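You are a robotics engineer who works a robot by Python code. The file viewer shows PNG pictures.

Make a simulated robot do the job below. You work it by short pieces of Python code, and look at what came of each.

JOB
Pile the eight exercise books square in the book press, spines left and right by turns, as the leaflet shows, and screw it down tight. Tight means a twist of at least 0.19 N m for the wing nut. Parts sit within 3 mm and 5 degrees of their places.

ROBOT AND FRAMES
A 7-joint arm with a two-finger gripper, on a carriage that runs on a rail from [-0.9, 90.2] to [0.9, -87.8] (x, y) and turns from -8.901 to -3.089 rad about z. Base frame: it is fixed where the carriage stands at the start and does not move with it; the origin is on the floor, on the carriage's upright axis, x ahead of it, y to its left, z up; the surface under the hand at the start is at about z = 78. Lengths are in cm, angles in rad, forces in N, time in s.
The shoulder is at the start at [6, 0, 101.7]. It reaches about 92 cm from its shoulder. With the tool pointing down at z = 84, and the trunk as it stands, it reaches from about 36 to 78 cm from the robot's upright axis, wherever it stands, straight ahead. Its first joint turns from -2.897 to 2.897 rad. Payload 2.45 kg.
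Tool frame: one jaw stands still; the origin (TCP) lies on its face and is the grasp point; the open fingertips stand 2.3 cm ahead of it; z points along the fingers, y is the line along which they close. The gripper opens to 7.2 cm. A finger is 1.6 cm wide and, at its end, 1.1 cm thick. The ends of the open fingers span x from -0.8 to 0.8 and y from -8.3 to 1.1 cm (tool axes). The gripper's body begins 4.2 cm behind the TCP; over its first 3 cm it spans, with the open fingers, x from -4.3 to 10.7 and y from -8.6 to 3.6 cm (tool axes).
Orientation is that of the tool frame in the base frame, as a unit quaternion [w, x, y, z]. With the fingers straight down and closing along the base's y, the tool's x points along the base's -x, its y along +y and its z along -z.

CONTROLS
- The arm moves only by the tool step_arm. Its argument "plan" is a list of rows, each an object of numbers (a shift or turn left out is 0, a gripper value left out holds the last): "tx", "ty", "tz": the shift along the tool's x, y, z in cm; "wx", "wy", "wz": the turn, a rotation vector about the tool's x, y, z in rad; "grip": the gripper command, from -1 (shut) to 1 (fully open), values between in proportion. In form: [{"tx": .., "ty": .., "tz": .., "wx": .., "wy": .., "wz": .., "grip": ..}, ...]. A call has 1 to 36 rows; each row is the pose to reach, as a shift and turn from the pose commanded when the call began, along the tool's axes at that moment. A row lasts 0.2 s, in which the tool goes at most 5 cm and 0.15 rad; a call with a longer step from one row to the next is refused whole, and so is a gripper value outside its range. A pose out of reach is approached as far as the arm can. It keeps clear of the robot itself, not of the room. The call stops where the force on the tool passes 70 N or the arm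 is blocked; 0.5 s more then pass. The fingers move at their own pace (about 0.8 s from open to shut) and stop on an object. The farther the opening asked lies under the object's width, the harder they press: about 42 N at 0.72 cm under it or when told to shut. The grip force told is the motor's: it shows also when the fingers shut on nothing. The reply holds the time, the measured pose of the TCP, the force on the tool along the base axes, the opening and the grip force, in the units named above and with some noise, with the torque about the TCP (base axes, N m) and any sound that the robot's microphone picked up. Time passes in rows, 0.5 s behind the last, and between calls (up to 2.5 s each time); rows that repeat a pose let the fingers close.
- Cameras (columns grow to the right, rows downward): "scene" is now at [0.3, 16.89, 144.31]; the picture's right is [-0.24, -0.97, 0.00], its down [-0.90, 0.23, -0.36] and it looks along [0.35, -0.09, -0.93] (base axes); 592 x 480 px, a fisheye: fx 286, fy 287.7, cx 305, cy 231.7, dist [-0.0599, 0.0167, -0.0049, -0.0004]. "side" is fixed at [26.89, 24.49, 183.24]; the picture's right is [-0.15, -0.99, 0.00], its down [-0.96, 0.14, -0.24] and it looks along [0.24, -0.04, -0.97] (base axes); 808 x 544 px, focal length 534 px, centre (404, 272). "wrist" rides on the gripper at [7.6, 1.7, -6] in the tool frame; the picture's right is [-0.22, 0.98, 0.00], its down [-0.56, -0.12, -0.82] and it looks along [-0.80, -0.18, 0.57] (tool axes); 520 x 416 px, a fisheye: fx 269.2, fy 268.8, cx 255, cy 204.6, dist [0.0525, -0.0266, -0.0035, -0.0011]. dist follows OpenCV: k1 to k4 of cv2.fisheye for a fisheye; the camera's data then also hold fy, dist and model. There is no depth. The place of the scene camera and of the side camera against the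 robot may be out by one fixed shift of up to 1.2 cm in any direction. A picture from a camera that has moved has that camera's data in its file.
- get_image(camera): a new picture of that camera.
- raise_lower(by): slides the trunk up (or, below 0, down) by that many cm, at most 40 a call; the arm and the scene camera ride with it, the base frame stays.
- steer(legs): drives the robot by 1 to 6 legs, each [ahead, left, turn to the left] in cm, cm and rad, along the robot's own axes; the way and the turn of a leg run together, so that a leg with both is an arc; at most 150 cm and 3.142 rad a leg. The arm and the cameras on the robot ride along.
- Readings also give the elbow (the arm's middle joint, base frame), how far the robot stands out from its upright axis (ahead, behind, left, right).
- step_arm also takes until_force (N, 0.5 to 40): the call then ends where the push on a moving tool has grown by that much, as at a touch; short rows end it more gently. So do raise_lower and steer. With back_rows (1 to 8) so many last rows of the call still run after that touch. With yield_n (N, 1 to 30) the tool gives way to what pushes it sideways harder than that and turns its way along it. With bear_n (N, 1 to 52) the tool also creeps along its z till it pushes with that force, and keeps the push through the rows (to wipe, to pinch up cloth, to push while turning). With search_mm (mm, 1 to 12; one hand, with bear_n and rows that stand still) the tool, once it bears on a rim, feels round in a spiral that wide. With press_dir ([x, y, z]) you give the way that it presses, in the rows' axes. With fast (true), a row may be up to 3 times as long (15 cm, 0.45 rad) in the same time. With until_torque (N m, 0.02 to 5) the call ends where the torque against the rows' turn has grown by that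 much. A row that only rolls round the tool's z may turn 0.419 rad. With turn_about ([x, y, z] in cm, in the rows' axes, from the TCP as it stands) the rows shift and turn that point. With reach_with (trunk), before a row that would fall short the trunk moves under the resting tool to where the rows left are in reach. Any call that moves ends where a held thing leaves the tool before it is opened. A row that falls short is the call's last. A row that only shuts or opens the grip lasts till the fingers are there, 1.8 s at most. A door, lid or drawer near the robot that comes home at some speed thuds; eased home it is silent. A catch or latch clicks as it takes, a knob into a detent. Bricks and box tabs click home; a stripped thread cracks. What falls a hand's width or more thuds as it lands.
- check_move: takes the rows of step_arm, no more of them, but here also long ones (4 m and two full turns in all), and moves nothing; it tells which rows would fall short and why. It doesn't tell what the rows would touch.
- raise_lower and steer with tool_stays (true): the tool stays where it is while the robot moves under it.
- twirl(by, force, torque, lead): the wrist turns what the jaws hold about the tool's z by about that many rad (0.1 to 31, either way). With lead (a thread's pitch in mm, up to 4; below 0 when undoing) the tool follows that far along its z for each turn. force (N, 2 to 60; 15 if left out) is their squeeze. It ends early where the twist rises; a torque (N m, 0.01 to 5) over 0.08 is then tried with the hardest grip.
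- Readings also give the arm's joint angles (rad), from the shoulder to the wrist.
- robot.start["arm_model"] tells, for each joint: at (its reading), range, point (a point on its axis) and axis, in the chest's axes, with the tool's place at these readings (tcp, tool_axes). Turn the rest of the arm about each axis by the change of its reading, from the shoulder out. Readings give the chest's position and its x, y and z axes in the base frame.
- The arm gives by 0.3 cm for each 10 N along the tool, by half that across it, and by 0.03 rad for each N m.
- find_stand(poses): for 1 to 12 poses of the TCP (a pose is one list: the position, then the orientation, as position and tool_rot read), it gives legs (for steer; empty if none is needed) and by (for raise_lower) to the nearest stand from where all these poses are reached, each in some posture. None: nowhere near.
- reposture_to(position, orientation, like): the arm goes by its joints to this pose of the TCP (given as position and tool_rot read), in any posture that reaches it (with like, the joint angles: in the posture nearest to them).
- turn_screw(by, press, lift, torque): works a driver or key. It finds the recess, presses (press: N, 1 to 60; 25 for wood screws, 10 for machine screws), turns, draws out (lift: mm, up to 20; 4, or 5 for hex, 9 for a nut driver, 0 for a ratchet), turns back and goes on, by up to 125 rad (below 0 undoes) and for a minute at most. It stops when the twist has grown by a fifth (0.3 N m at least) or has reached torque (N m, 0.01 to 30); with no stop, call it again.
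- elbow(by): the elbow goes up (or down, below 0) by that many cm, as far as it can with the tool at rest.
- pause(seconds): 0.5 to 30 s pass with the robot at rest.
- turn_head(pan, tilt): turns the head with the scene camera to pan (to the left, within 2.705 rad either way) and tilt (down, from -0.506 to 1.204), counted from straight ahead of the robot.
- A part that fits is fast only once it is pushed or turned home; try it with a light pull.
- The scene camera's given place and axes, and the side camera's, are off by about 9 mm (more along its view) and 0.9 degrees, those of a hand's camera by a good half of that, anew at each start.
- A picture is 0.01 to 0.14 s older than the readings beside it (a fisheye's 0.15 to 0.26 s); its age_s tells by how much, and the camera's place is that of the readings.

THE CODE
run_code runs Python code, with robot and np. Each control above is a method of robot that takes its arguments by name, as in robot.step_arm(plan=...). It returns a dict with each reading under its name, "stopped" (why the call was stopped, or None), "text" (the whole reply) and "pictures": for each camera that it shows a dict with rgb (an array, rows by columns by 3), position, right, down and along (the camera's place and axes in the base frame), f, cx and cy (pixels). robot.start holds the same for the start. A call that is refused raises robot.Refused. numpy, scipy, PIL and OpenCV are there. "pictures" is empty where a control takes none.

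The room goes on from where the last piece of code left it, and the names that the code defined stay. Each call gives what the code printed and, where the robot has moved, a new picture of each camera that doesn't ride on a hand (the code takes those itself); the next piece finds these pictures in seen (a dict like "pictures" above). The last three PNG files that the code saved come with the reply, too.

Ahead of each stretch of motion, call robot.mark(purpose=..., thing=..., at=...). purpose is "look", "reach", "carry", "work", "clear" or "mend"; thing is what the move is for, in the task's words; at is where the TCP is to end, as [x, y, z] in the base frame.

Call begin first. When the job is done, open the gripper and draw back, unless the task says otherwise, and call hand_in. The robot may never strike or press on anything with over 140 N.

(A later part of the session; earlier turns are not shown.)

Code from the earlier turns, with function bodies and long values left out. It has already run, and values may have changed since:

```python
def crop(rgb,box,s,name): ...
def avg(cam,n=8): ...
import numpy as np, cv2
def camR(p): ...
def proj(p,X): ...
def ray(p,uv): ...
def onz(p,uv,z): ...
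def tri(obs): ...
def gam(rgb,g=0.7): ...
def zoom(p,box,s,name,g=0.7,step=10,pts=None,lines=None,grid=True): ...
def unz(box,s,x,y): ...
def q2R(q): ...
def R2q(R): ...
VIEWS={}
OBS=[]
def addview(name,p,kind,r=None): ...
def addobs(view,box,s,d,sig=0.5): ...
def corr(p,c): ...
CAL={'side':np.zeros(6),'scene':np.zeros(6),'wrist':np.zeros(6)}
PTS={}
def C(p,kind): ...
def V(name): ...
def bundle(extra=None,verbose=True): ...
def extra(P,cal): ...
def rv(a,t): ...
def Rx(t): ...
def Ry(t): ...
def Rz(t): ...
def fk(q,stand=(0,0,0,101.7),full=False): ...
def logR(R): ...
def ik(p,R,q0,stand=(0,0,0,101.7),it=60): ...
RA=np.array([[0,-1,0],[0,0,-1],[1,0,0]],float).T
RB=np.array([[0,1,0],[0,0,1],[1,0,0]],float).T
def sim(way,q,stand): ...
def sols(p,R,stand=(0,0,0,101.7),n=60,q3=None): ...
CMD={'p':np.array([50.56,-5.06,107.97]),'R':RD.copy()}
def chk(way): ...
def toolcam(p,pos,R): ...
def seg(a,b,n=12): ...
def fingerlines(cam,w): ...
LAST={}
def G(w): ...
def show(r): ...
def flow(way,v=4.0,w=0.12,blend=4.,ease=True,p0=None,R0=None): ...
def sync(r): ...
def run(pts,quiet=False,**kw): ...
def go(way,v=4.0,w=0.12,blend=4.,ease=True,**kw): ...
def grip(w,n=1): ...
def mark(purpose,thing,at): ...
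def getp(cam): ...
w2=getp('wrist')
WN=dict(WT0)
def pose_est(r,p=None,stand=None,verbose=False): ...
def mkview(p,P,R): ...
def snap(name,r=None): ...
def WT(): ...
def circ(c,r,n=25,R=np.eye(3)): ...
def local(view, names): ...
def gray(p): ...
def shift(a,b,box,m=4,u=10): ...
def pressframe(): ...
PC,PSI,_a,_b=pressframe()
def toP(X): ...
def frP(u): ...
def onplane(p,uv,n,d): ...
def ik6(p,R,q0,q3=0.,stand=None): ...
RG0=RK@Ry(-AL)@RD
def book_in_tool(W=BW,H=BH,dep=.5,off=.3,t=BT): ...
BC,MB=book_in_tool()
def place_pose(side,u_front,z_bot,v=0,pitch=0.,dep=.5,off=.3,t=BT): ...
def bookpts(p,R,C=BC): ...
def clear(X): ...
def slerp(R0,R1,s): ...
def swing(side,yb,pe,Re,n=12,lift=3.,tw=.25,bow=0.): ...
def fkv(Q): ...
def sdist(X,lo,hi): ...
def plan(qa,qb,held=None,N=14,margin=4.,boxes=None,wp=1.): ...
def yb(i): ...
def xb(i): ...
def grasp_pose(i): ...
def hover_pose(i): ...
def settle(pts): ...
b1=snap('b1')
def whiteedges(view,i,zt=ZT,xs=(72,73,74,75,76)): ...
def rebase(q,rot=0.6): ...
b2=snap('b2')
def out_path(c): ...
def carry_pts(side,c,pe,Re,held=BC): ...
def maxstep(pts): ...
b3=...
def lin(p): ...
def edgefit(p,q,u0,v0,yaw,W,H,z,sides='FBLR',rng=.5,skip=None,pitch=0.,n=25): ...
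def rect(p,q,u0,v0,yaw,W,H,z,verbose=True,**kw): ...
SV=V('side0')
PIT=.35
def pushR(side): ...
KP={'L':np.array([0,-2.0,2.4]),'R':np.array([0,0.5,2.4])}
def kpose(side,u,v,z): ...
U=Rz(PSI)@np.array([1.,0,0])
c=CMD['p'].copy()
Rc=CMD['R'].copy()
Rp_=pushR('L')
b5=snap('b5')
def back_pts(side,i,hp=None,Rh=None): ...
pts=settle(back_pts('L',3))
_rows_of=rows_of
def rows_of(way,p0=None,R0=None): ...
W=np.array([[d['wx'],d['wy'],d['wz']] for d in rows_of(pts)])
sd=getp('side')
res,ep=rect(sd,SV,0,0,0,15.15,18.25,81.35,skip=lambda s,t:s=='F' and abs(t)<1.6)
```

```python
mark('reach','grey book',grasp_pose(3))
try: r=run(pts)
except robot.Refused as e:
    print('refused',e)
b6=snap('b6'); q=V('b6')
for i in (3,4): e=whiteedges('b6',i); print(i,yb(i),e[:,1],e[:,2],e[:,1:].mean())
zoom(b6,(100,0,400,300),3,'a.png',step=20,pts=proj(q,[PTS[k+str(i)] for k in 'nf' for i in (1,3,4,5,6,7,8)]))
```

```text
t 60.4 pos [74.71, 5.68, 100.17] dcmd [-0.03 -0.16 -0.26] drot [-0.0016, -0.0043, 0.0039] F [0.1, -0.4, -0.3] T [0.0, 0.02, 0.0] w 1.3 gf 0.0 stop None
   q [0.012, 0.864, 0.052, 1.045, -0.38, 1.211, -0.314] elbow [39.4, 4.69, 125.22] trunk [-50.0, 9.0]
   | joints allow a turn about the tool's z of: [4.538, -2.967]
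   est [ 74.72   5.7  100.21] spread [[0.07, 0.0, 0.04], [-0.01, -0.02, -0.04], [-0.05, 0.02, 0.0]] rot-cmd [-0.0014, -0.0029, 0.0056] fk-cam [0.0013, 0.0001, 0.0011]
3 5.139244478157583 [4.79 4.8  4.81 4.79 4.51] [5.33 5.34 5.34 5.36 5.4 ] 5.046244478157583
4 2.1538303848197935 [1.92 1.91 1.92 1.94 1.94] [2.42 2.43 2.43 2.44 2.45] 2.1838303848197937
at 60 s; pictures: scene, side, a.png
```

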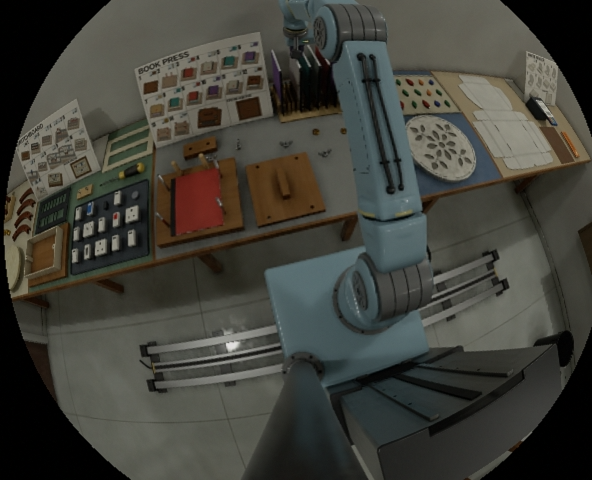

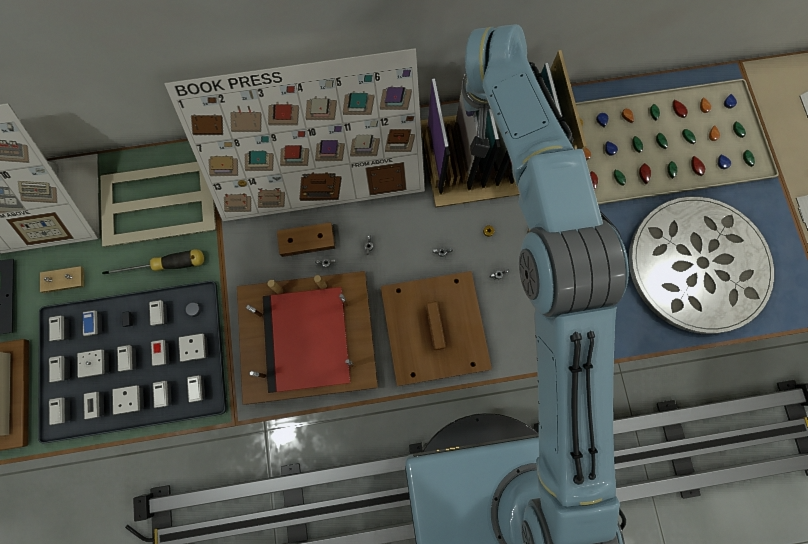

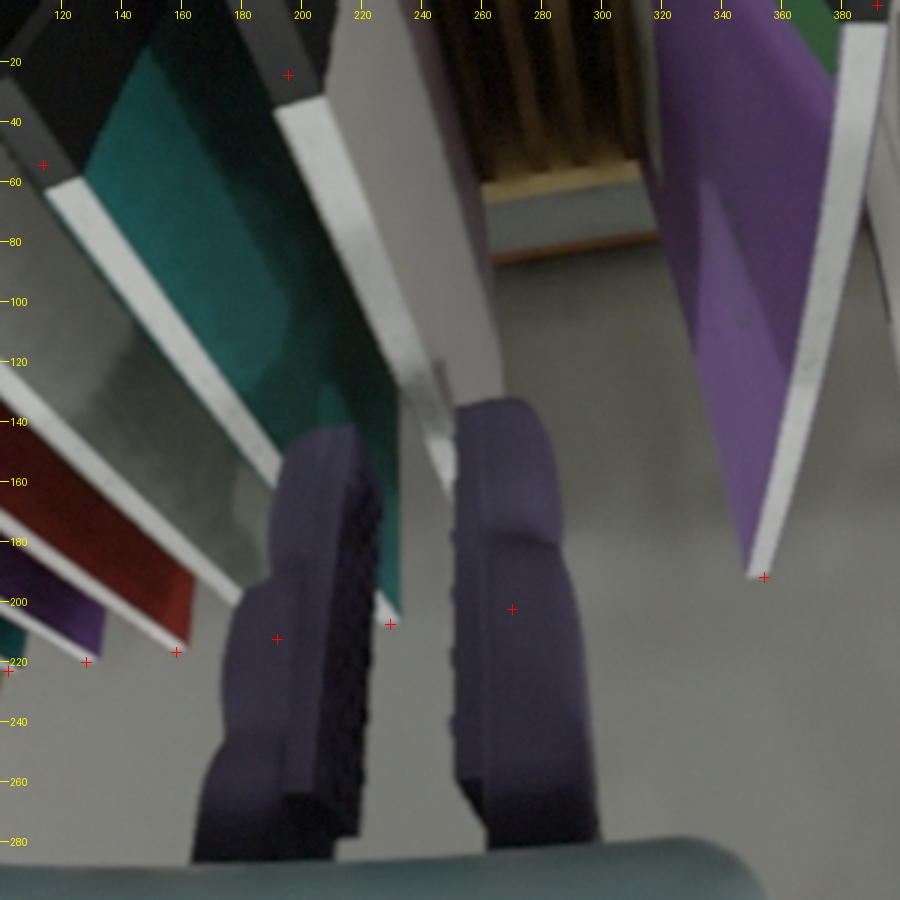

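```python
ks=['bFR','bFL','rbFR','rtFR','rbBR','rtBR','rbFL','T1','T2','T3','T4','tc1','tc4','tc3','N3','N4','W1','W2','f1','mn','mf']
zoom(b3,(0,0,340,300),4.5,'a.png',step=20,pts=proj(V('b3'),[PTS[k] for k in ks]))
zoom(b5,(220,0,420,300),5,'b.png',step=20,pts=proj(V('b5'),[PTS[k] for k in ks]))
for k in ks: print(k,proj(V('b3'),PTS[k])[0].round(0),proj(V('b5'),PTS[k])[0].round(0))
```

```text
bFR [164. 243.] [253. 275.]
bFL [-82.  64.] [ 52. -98.]
rbFR [143. 178.] [262. 196.]
rtFR [234. 162.] [376. 215.]
rbBR [161.  88.] [298. 105.]
rtBR [234.  69.] [383. 112.]
rbFL [-2. 39.] [174. -51.]
T1 [189. 133.] [299. 160.]
T2 [215. 169.] [306. 205.]
T3 [216. 260.] [278. 300.]
T4 [183. 245.] [261. 278.]
tc1 [180. 112.] [299. 136.]
tc4 [170. 254.] [248. 284.]
tc3 [223. 272.] [278. 314.]
N3 [210. 135.] [310. 169.]
N4 [227. 188.] [306. 227.]
W1 [224. 150.] [314. 188.]
W2 [235. 174.] [315. 215.]
f1 [288.  40.] [407.  97.]
mn [306. 148.] [390. 212.]
mf [296.  98.] [393. 157.]
at 60 s; pictures: a.png, b.png
```

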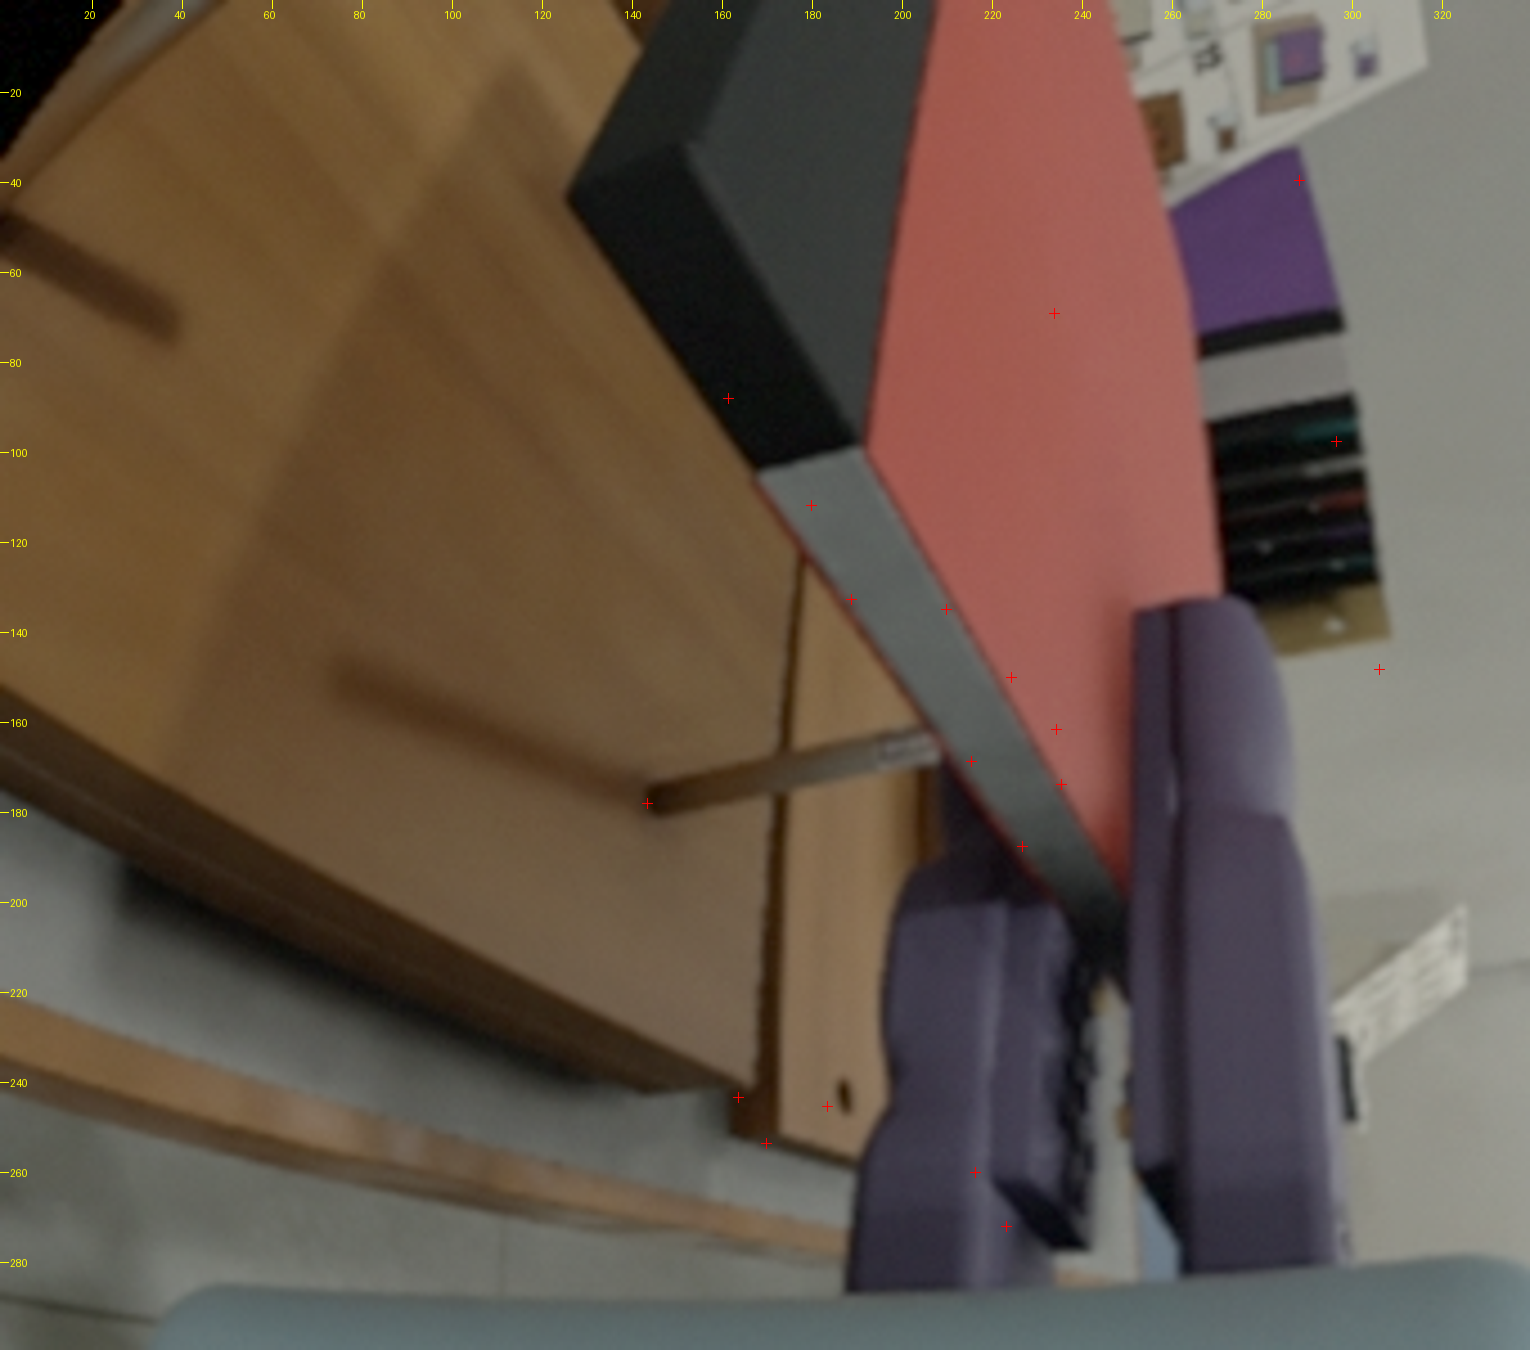

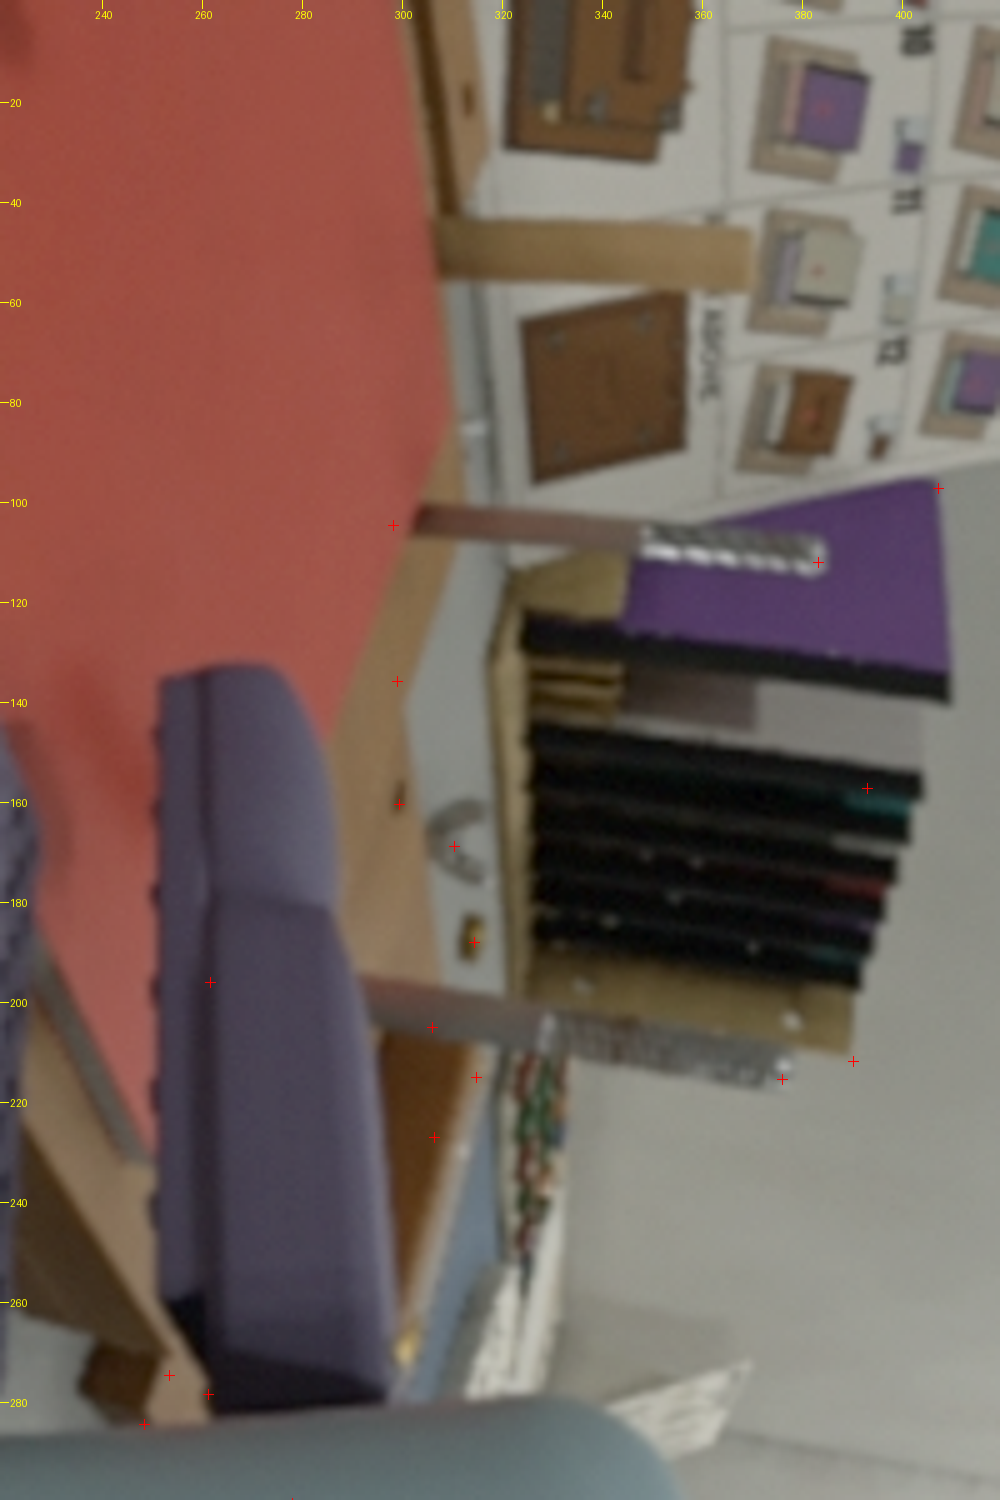

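```python
addobs('b5',(220,0),5,dict(rtBR=(826,555),rtFR=(793,1068),T1=(400,796),W1=(476,937),f1=(937,478),mn=(852,1052),PRt=(755,259)),sig=0.7)
addobs('b6',(100,0),3,dict(f1=(757,577),f6=(182,648),f7=(94,659),n4=(66,184),n3=(301,103),n1=(866,22)),sig=0.7)
addobs('b2',(100,0),4,dict(f1=(903,996),n1=(976,285),f5=(216,1058)),sig=0.8)
# the white/dark boundary was biased in the far views: keep those only loosely
OBS[:]=[(v,k,uv,(1.5 if (k[0]=='n' and k[1:].isdigit() and v in('side0','scene0','w0')) else sg)) for v,k,uv,sg in OBS]
addview('side1',side1:=getp('side'),'side')
FING=[([.8,0,2.3],unz((130,0),4.5,548,610)),([.8,-7.2,2.3],unz((40,110),5,340,287)),([-.8,-7.2,2.3],unz((40,110),5,420,372)),([.8,-2.6,2.3],unz((130,0),4.5,270,660))]
_extra=extra
def extra2(P,cal):
    o=_extra(P,cal); wt=corr(WN,cal['wrist'])
    for X,uv in FING: o+=list((proj(wt,X)[0]-uv)/2.0)
    o.append((P['bFR'][2]-80.92)/.1)
    return o
old=dict(PTS); oldcal={k:v.copy() for k,v in CAL.items()}
s=bundle(extra2)
for k in ['HL','rtBL','rtFR','bFR','n1','f1','s1','f8','mn','T1','W1','N1']: print(k,PTS[k],PTS[k]-old[k])
print(WT()['position'],[proj(WT(),X)[0]-uv for X,uv in FING])
print(pressframe(),PC)
```

```text
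rms 0.25867187624712273
side [-0.74 -0.34  0.87  0.   -0.   -0.  ]
scene [ 0.22 -1.32 -1.87 -0.01 -0.01  0.  ]
wrist [ 0.01  0.03 -0.14  0.   -0.   -0.  ]
big [('b2', 'f5', [1.5, -0.1])]
HL [52.21 45.58 80.85] [0.02 0.03 0.18]
rtBL [48.2  49.79 89.23] [0.02 0.03 0.17]
rtFR [36.13 33.59 89.26] [0.03 0.02 0.18]
bFR [31.25 29.32 80.86] [0.02 0.02 0.19]
n1 [69.97 11.1  96.8 ] [ 0.24  0.11 -0.01]
f1 [83.5  11.21 96.84] [ 0.23 -0.02  0.02]
s1 [68.49 11.12 78.78] [0.08 0.01 0.1 ]
f8 [83.66 -9.77 96.82] [ 0.22 -0.02  0.  ]
mn [ 66.37 -12.91  96.88] [ 0.25 -0.07 -0.03]
T1 [49.23 22.83 79.4 ] [0.06 0.02 0.08]
W1 [59.17  2.66 78.35] [0.08 0.   0.09]
N1 [57.2  36.33 78.82] [0.05 0.03 0.12]
[ 7.69  1.73 -6.11] [array([-1.46, -1.11]), array([-0.49, -1.74]), array([0.84, 0.97]), array([ 0.88, -0.75])]
(array([42.17, 41.69,  0.  ]), np.float64(-0.02742977553315922), np.float64(11.623934565549424), np.float64(16.533904323617996)) [42.14 41.66  0.  ]
at 60 s; pictures: none, as the robot has not moved
```

```python
PC,PSI,_a,_b=pressframe(); SV=V('side0'); U=Rz(PSI)@np.array([1.,0,0]); VV=Rz(PSI)@np.array([0,1.,0]); wt=WT()
ZB=80.88; BW,BH,BT=15.1,18.2,0.58; ZT=96.9
print('peg axis',onplane(wt,[241.5,93],[1,0,0],.08),onplane(wt,[235.5,191],[1,0,0],.08))
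print('book face pts',onplane(wt,unz((100,0),4,367,396),[0,0,1],BC[0][2]+ (BC[1][2]-BC[0][2])*1.65/15.1))
res,ep=rect(side1,SV,0,0,0,15.15,18.25,ZB+BT)
for k in ['HL','HR','bFL','bFR']: print(k,toP(PTS[k]))
for i in range(1,9): print(i,round(xb(i),2),round(yb(i),2),PTS['f%d'%i][0]-PTS['s%d'%i][0])
e=whiteedges('b6',3,zt=96.85,xs=(72,73,74,75)); print(e[:,1:].mean(),b6['P'])
e=whiteedges('b1',2,zt=96.85,xs=(72,73,74,75)); print(e[:,1:].mean(),b2['P'])
```

```text
peg axis [ 0.08 -0.68  6.83] [ 0.08 -0.7   0.05]
book face pts [ 5.16 -0.1  -1.58]
{'u': 0.069, 'v': -0.087, 'H': 18.196, 'W': 15.218, 'yaw': -0.002, 'F': -9.029, 'B': 9.167, 'L': 7.522, 'R': -7.696} {'F': (np.float64(0.0005), 0.026, 25), 'B': (np.float64(-0.0032), 0.029, 25), 'L': (np.float64(-0.0016), 0.021, 25), 'R': (np.float64(-0.0038), 0.032, 25)}
HL [ 9.93  4.16 80.85]
HR [ 9.94 -4.22 80.85]
bFL [-10.55  12.43  80.84]
bFR [-10.58 -12.66  80.86]
1 75.99 11.15 15.004663840631864
2 76.0 8.16 15.109060431430606
3 76.02 5.17 15.090173419175557
4 76.04 2.19 15.065427959784472
5 76.06 -0.86 15.104349054314852
6 76.13 -3.83 15.188030722704582
7 76.15 -6.84 15.143899280941739
8 76.14 -9.86 15.03279235878567
5.073599007180508 [ 74.72   5.7  100.21]
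8.121391185145086 [75.4   8.41 96.26]
at 60 s; pictures: none, as the robot has not moved
```

```python
ZT=96.93
def grasp_pose(i): return np.array([xb(i)-.4,yb(i)+.38,ZT-.55])
def hover_pose(i): return grasp_pose(i)-4.2*RG0[:,2]+[0,.33,0]
def nudge(q,g=.5,gr=.4):   # move the bookkeeping part of the way to the measured pose
    CMD['p']=CMD['p']+g*(q['P']-CMD['p']); CMD['R']=slerp(CMD['R'],q['R'],gr)
HOLD={}
def pick(i,view,name,xc=None,zt=None):
    e=whiteedges(view,i,zt=96.85,xs=(72,73,74)); y=np.median(e[:,1:].mean(1))+.035
    q=VIEWS[view]['p']; print('book y',y,'model',yb(i),'tcp',q['P'])
    assert abs(y-yb(i))<.25 and -.05<q['P'][1]-y-.35<.75
    nudge(q)
    gp=grasp_pose(i); gp[1]=y+.38
    mark('reach',name,gp)
    r=run(flow([(gp-1.0*RG0[:,2]+[0,.28,0],RG0,None,3),(gp,RG0,None,1.5)],blend=2)+[(gp,RG0,-1.)])
    assert .4<r['gripper_width']<.75 and not r['stopped']
    g=snap('g%d'%i); HOLD.update(off=xb(i)-.05-g['P'][0],dep=96.95-g['P'][2],yaw=logR(g['R']@RG0.T)[1]); print(HOLD)
def carry(side,name,uf,zh=91.8):
    pe,Re=place_pose(side,uf,zh,dep=HOLD['dep'],off=HOLD['off'],t=BT)
    pts=settle(carry_pts(side,CMD['p'].copy(),pe,Re))
    ck=robot.check_move(plan=rows_of(pts[:36]))['text']; print(len(pts),ck); assert 'every row' in ck
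    mark('carry',name,[pe[0],pe[1],ZB+1])
    r=run(pts if len(pts)<=36 else pts[:-1]); assert not r['stopped']
    h=snap('h'); sd=getp('side'); ztop=h['P'][2]+(-.06 if side=='L' else .64)
    res,ep=rect(sd,SV,uf+BH/2,0,0,15.15,BH,ztop,skip=lambda s,t:s=='F' and abs(t)<1.8)
    zoom(sd,(225,270,385,440),5,'a.png',pts=ep); zoom(h,(0,0,520,416),2,'b.png',step=40)
    return res
pick(3,'b6','grey book')
res=carry('R','grey book',-13.9)
```

```text
book y 5.097349007180508 model 5.172349007180508 tcp [ 74.72   5.7  100.21]
t 61.9 pos [75.87, 5.55, 96.43] dcmd [0.25 0.07 0.05] drot [-0.0008, -0.0023, -0.004] F [-0.8, -0.4, -0.4] T [-0.04, -0.02, -0.02] w 0.54 gf 41.3 stop None
   q [0.012, 0.927, 0.051, 1.035, -0.363, 1.145, -0.283] elbow [41.12, 4.41, 123.08] trunk [-50.0, 9.0]
   | joints allow a turn about the tool's z of: [4.189, -2.967]
   est [75.82  5.56 96.42] spread [[-0.01, 0.06, 0.01], [0.05, -0.01, 0.01], [-0.04, -0.04, -0.02]] rot-cmd [-0.0014, -0.0041, -0.0033] fk-cam [0.0013, 0.0001, 0.0017]
{'off': np.float64(0.15881391627142705), 'dep': np.float64(0.5251753767179395), 'yaw': np.float64(-0.004143309494160357)}
plan: len 49 cm, turn 2.34 rad, min q6 0.87, clear {'rack': 2.1, 'press': 3.0, 'plate': 4.0, 'leaf': 7.6, 'table': 5.6, 'chest': 6.6}
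24 every row is in reach
t 66.9 pos [28.71, 42.14, 91.6] dcmd [-0.09  0.24 -0.2 ] drot [-0.0023, 0.0038, -0.0023] F [0.0, 0.2, -1.4] T [0.01, 0.08, 0.03] w 0.54 gf 40.8 stop None
   q [-1.616, 0.906, -0.222, 2.351, -2.379, 1.714, 1.194] elbow [5.13, 39.09, 123.75] trunk [-50.0, 9.0]
   | joints allow a turn about the tool's z of: [2.269, -1.222]
   est [28.78 42.15 91.6 ] spread [[0.03, -0.0, -0.01], [-0.07, -0.01, 0.0], [0.04, 0.01, 0.01]] rot-cmd [0.0003, 0.0046, -0.0004] fk-cam [-0.0013, -0.0013, -0.001]
{'u': -4.767, 'v': -0.148, 'H': 18.279, 'W': 15.231, 'yaw': -0.007, 'F': -13.907, 'B': 4.373, 'L': 7.467, 'R': -7.764} {'F': (np.float64(-0.0038), 0.024, 18), 'B': (np.float64(-0.0078), 0.013, 25), 'L': (np.float64(-0.0074), 0.018, 25), 'R': (np.float64(-0.0069), 0.017, 25)}
at 67 s; pictures: scene, side, a.png, b.png
```

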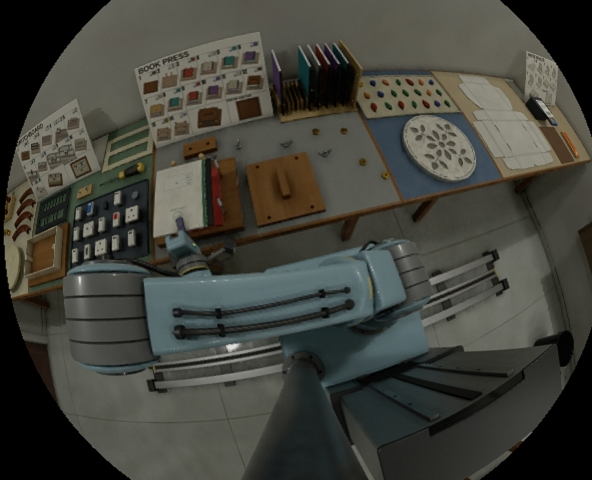

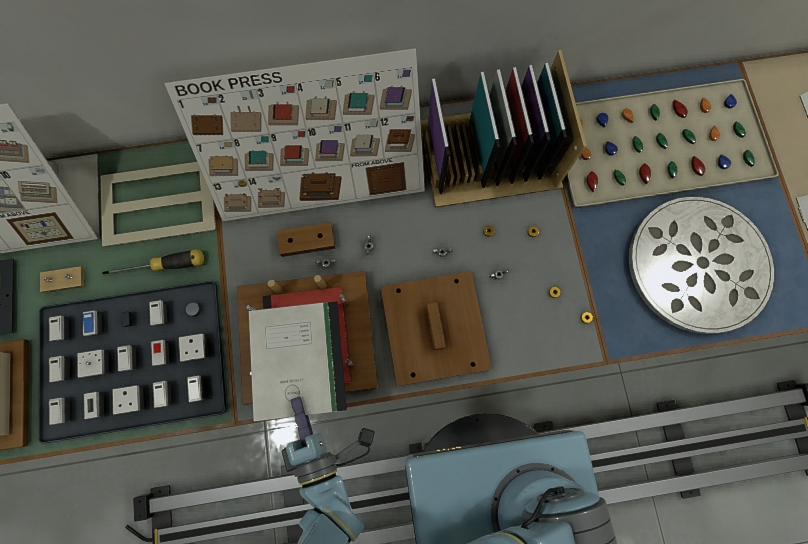

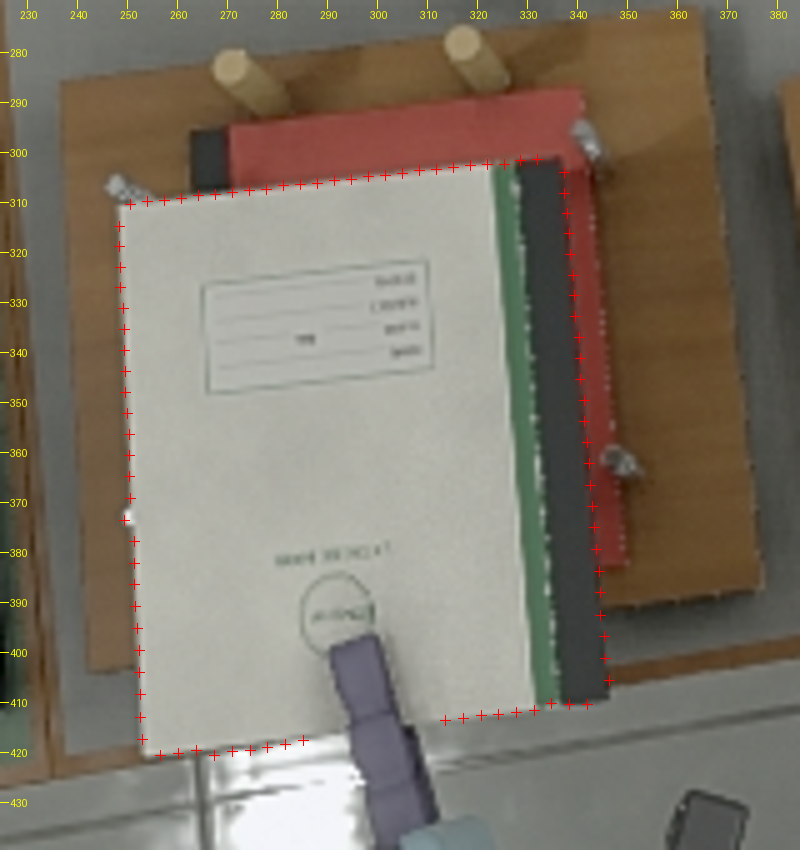

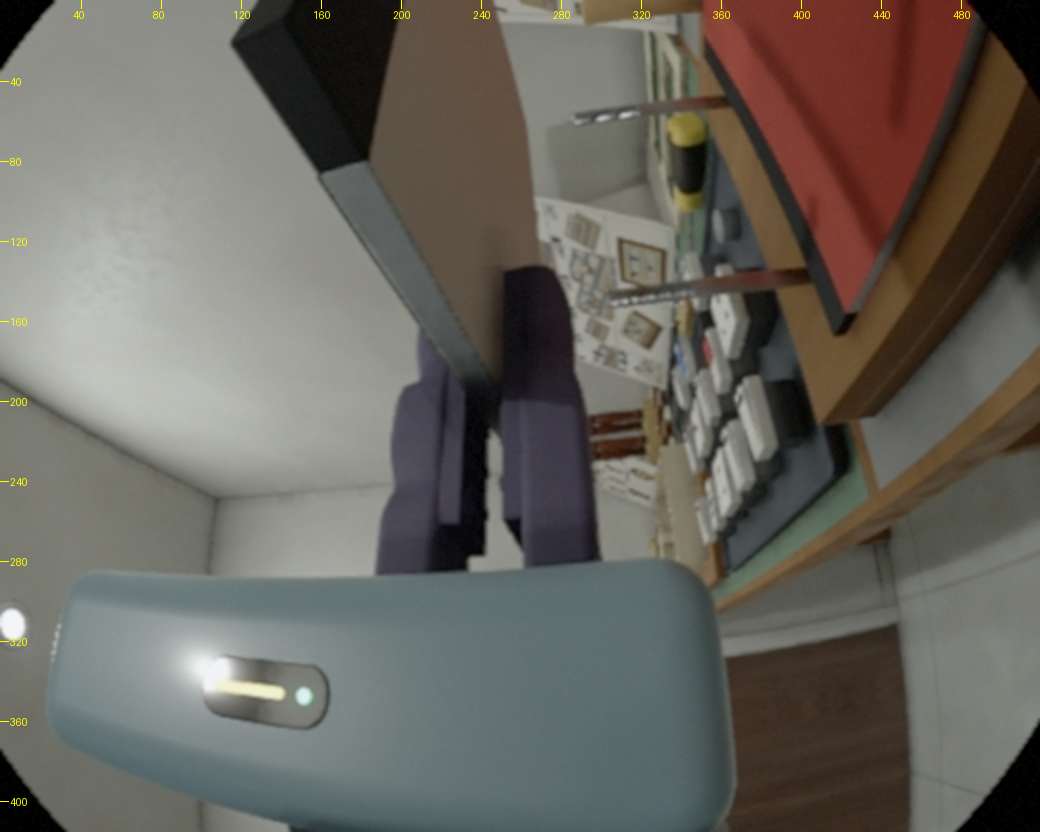

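```python
zoom(b1,(320,0,520,330),4.5,'a.png',step=20,g=.6)
zoom(VIEWS['g3']['p'],(340,0,520,330),4.5,'b.png',step=20,g=.6)
zoom(w2,(195,205,450,330),6,'c.png',step=20,g=.6)
```

```text
at 67 s; pictures: a.png, b.png, c.png
```

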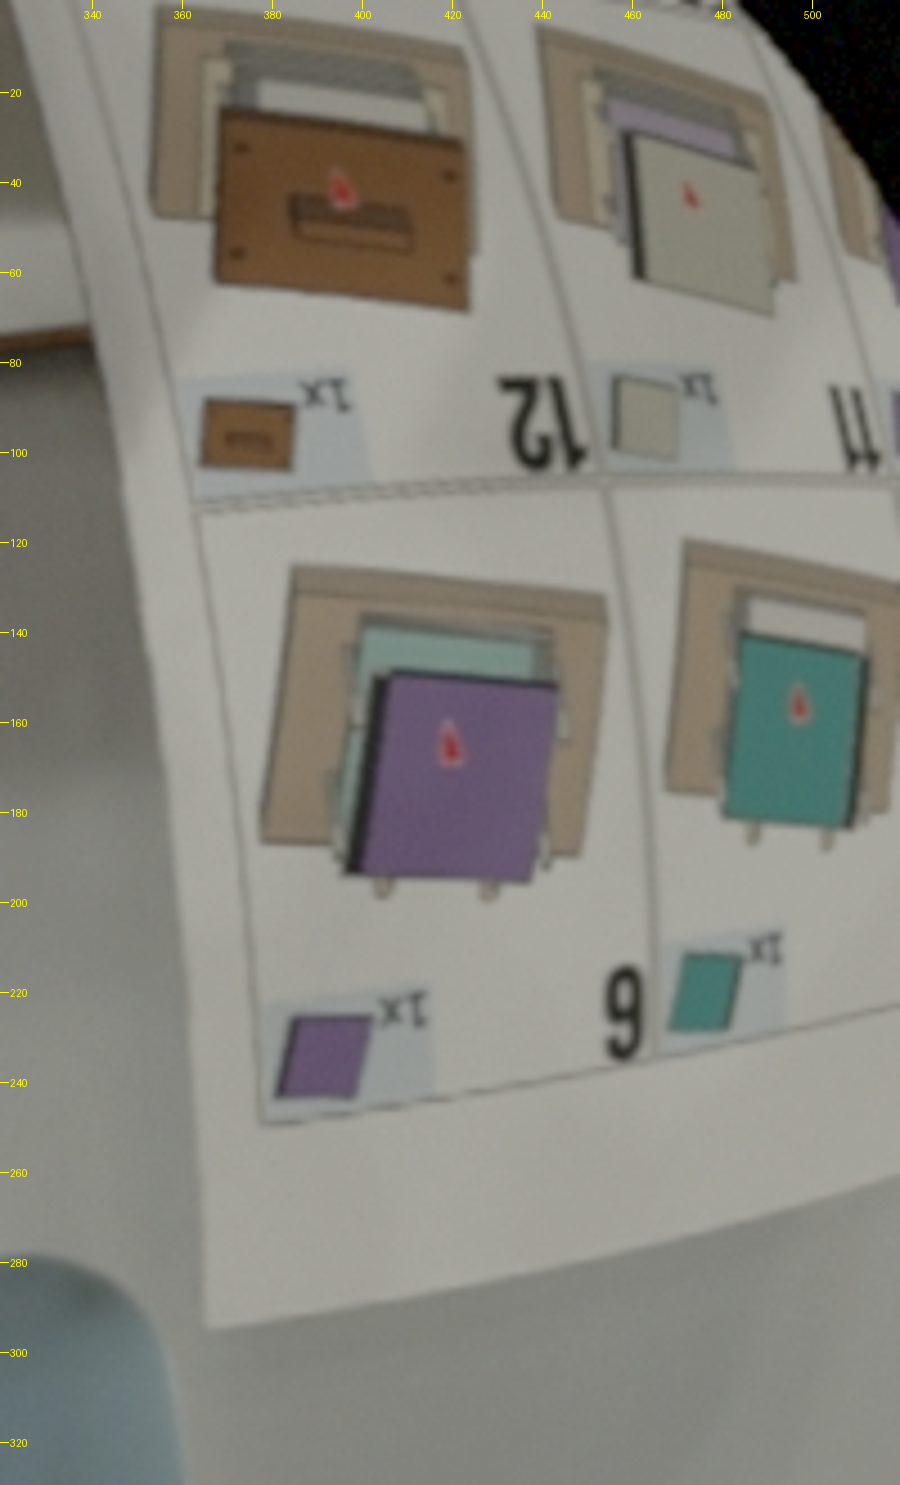

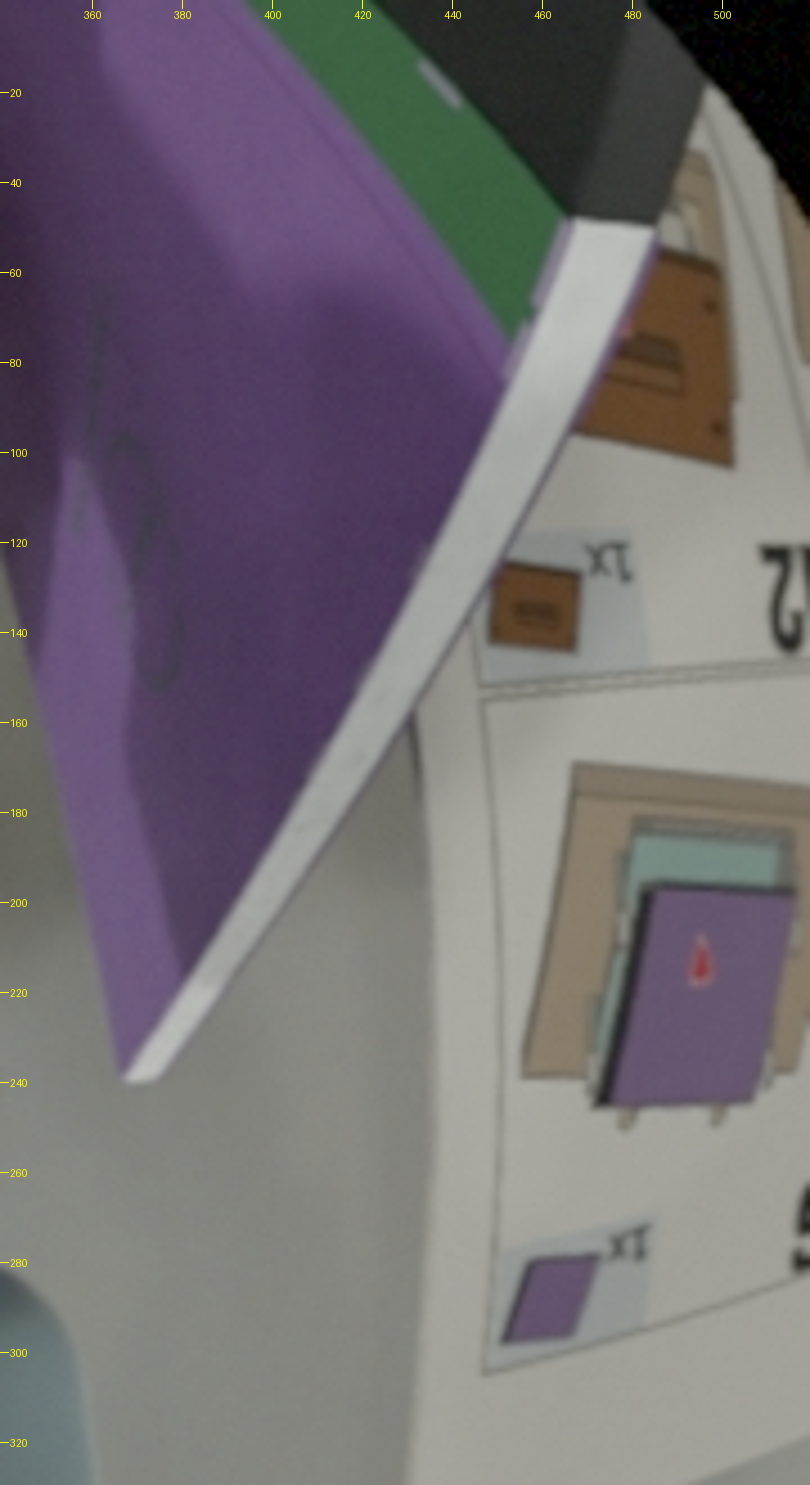

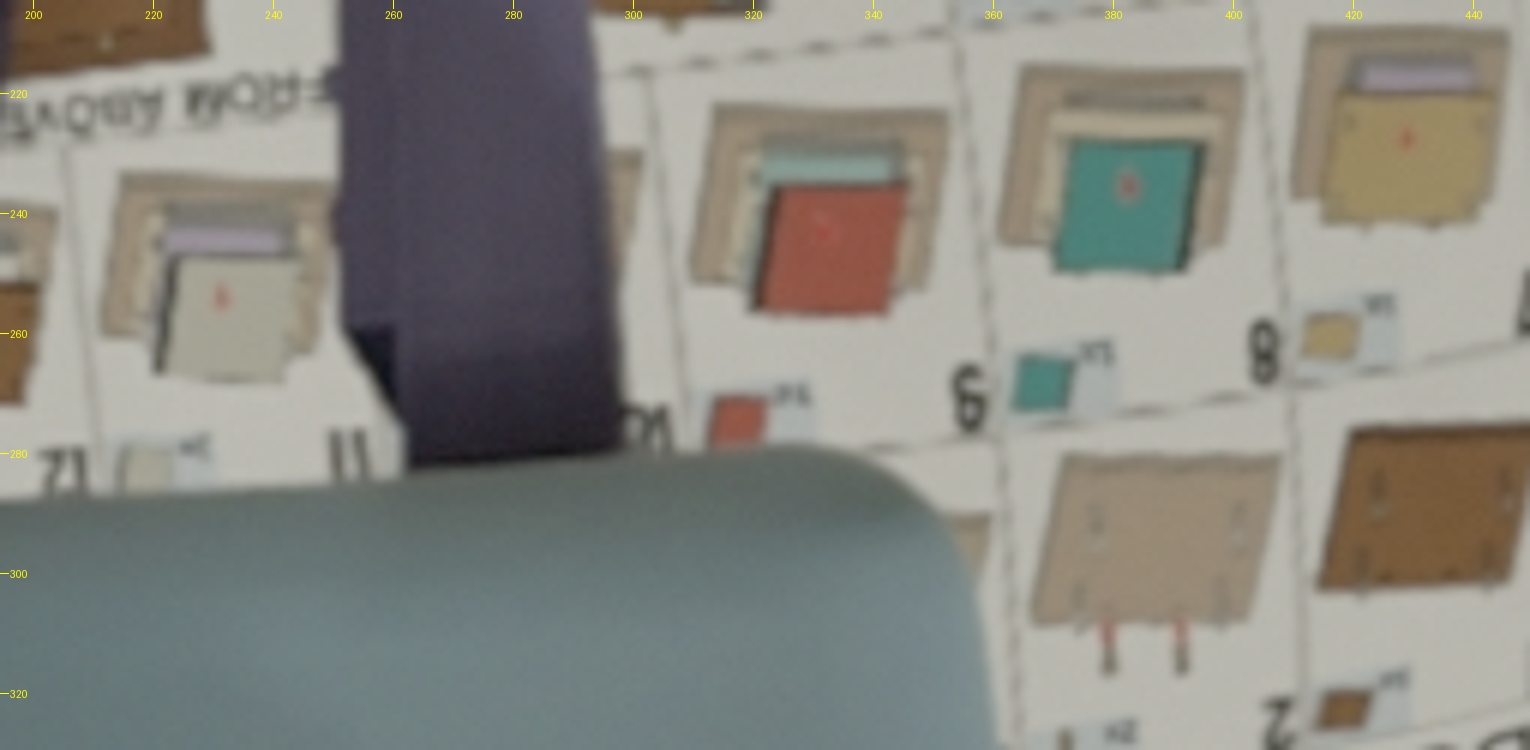

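```python
def about(p,R,cen,dyaw,dv,dz=0,du=0):
    Q=Rz(dyaw); return cen+Q@(p-cen)+dv*VV+du*U+[0,0,dz],Q@R
def measure(side,uf,W=15.15,save=True):
    h=snap('h'); sd=getp('side'); ztop=h['P'][2]+(-.06 if side=='L' else .64)
    res,ep=rect(sd,SV,uf+BH/2,0,0,W,BH,ztop,skip=lambda s,t:s=='F' and abs(t)<1.8)
    if save: zoom(sd,(225,270,385,440),5,'a.png',pts=ep); zoom(h,(0,0,520,416),2,'b.png',step=40)
    return res
def ztcp(side,zs): return zs+(BT+.06 if side=='L' else -.06)
def lower(side,res,zs,uf):
    h=VIEWS['h']['p']; dz=h['P'][2]-CMD['p'][2]; CMD['p']=CMD['p']+[0,0,.5*dz]
    c=CMD['p'].copy(); Rc=CMD['R'].copy(); cen=frP([res['u'],res['v'],c[2]])
    p1,R1=about(c,Rc,cen,-.7*res['yaw'],-(res['v']+.03),0,np.clip(uf-res['F'],-.3,.3))
    pf=p1.copy(); pf[2]=ztcp(side,zs)+.6
    r=run(settle(flow([(p1+[0,0,-1.2],R1,None,2.5),(pf,R1,None,3.5)],blend=3))); assert not r['stopped']
    return measure(side,uf)
ZS=ZB+.57
res=lower('R',res,ZS,-13.9)
```

```text
t 68.3 pos [28.83, 42.03, 82.14] dcmd [0.03 0.06 0.15] drot [-0.0018, -0.0022, 0.0027] F [0.9, -0.5, -1.1] T [0.04, 0.11, 0.0] w 0.54 gf 41.3 stop None
   q [-1.592, 1.173, -0.183, 2.239, -2.388, 1.777, 1.312] elbow [5.68, 43.83, 113.85] trunk [-50.0, 9.0]
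   | joints allow a turn about the tool's z of: [2.094, -1.396]
   est [28.83 41.97 82.18] spread [[0.04, -0.05, -0.03], [0.0, 0.06, -0.04], [-0.04, -0.01, 0.07]] rot-cmd [-0.0042, -0.0027, 0.0003] fk-cam [0.001, 0.0002, 0.0007]
{'u': -4.772, 'v': -0.172, 'H': 18.347, 'W': 15.128, 'yaw': 0.001, 'F': -13.945, 'B': 4.401, 'L': 7.392, 'R': -7.736} {'F': (np.float64(0.0136), 0.017, 18), 'B': (np.float64(-0.0011), 0.016, 25), 'L': (np.float64(0.0016), 0.019, 25), 'R': (np.float64(0.0009), 0.038, 25)}
at 68 s; pictures: scene, side, a.png, b.png
```

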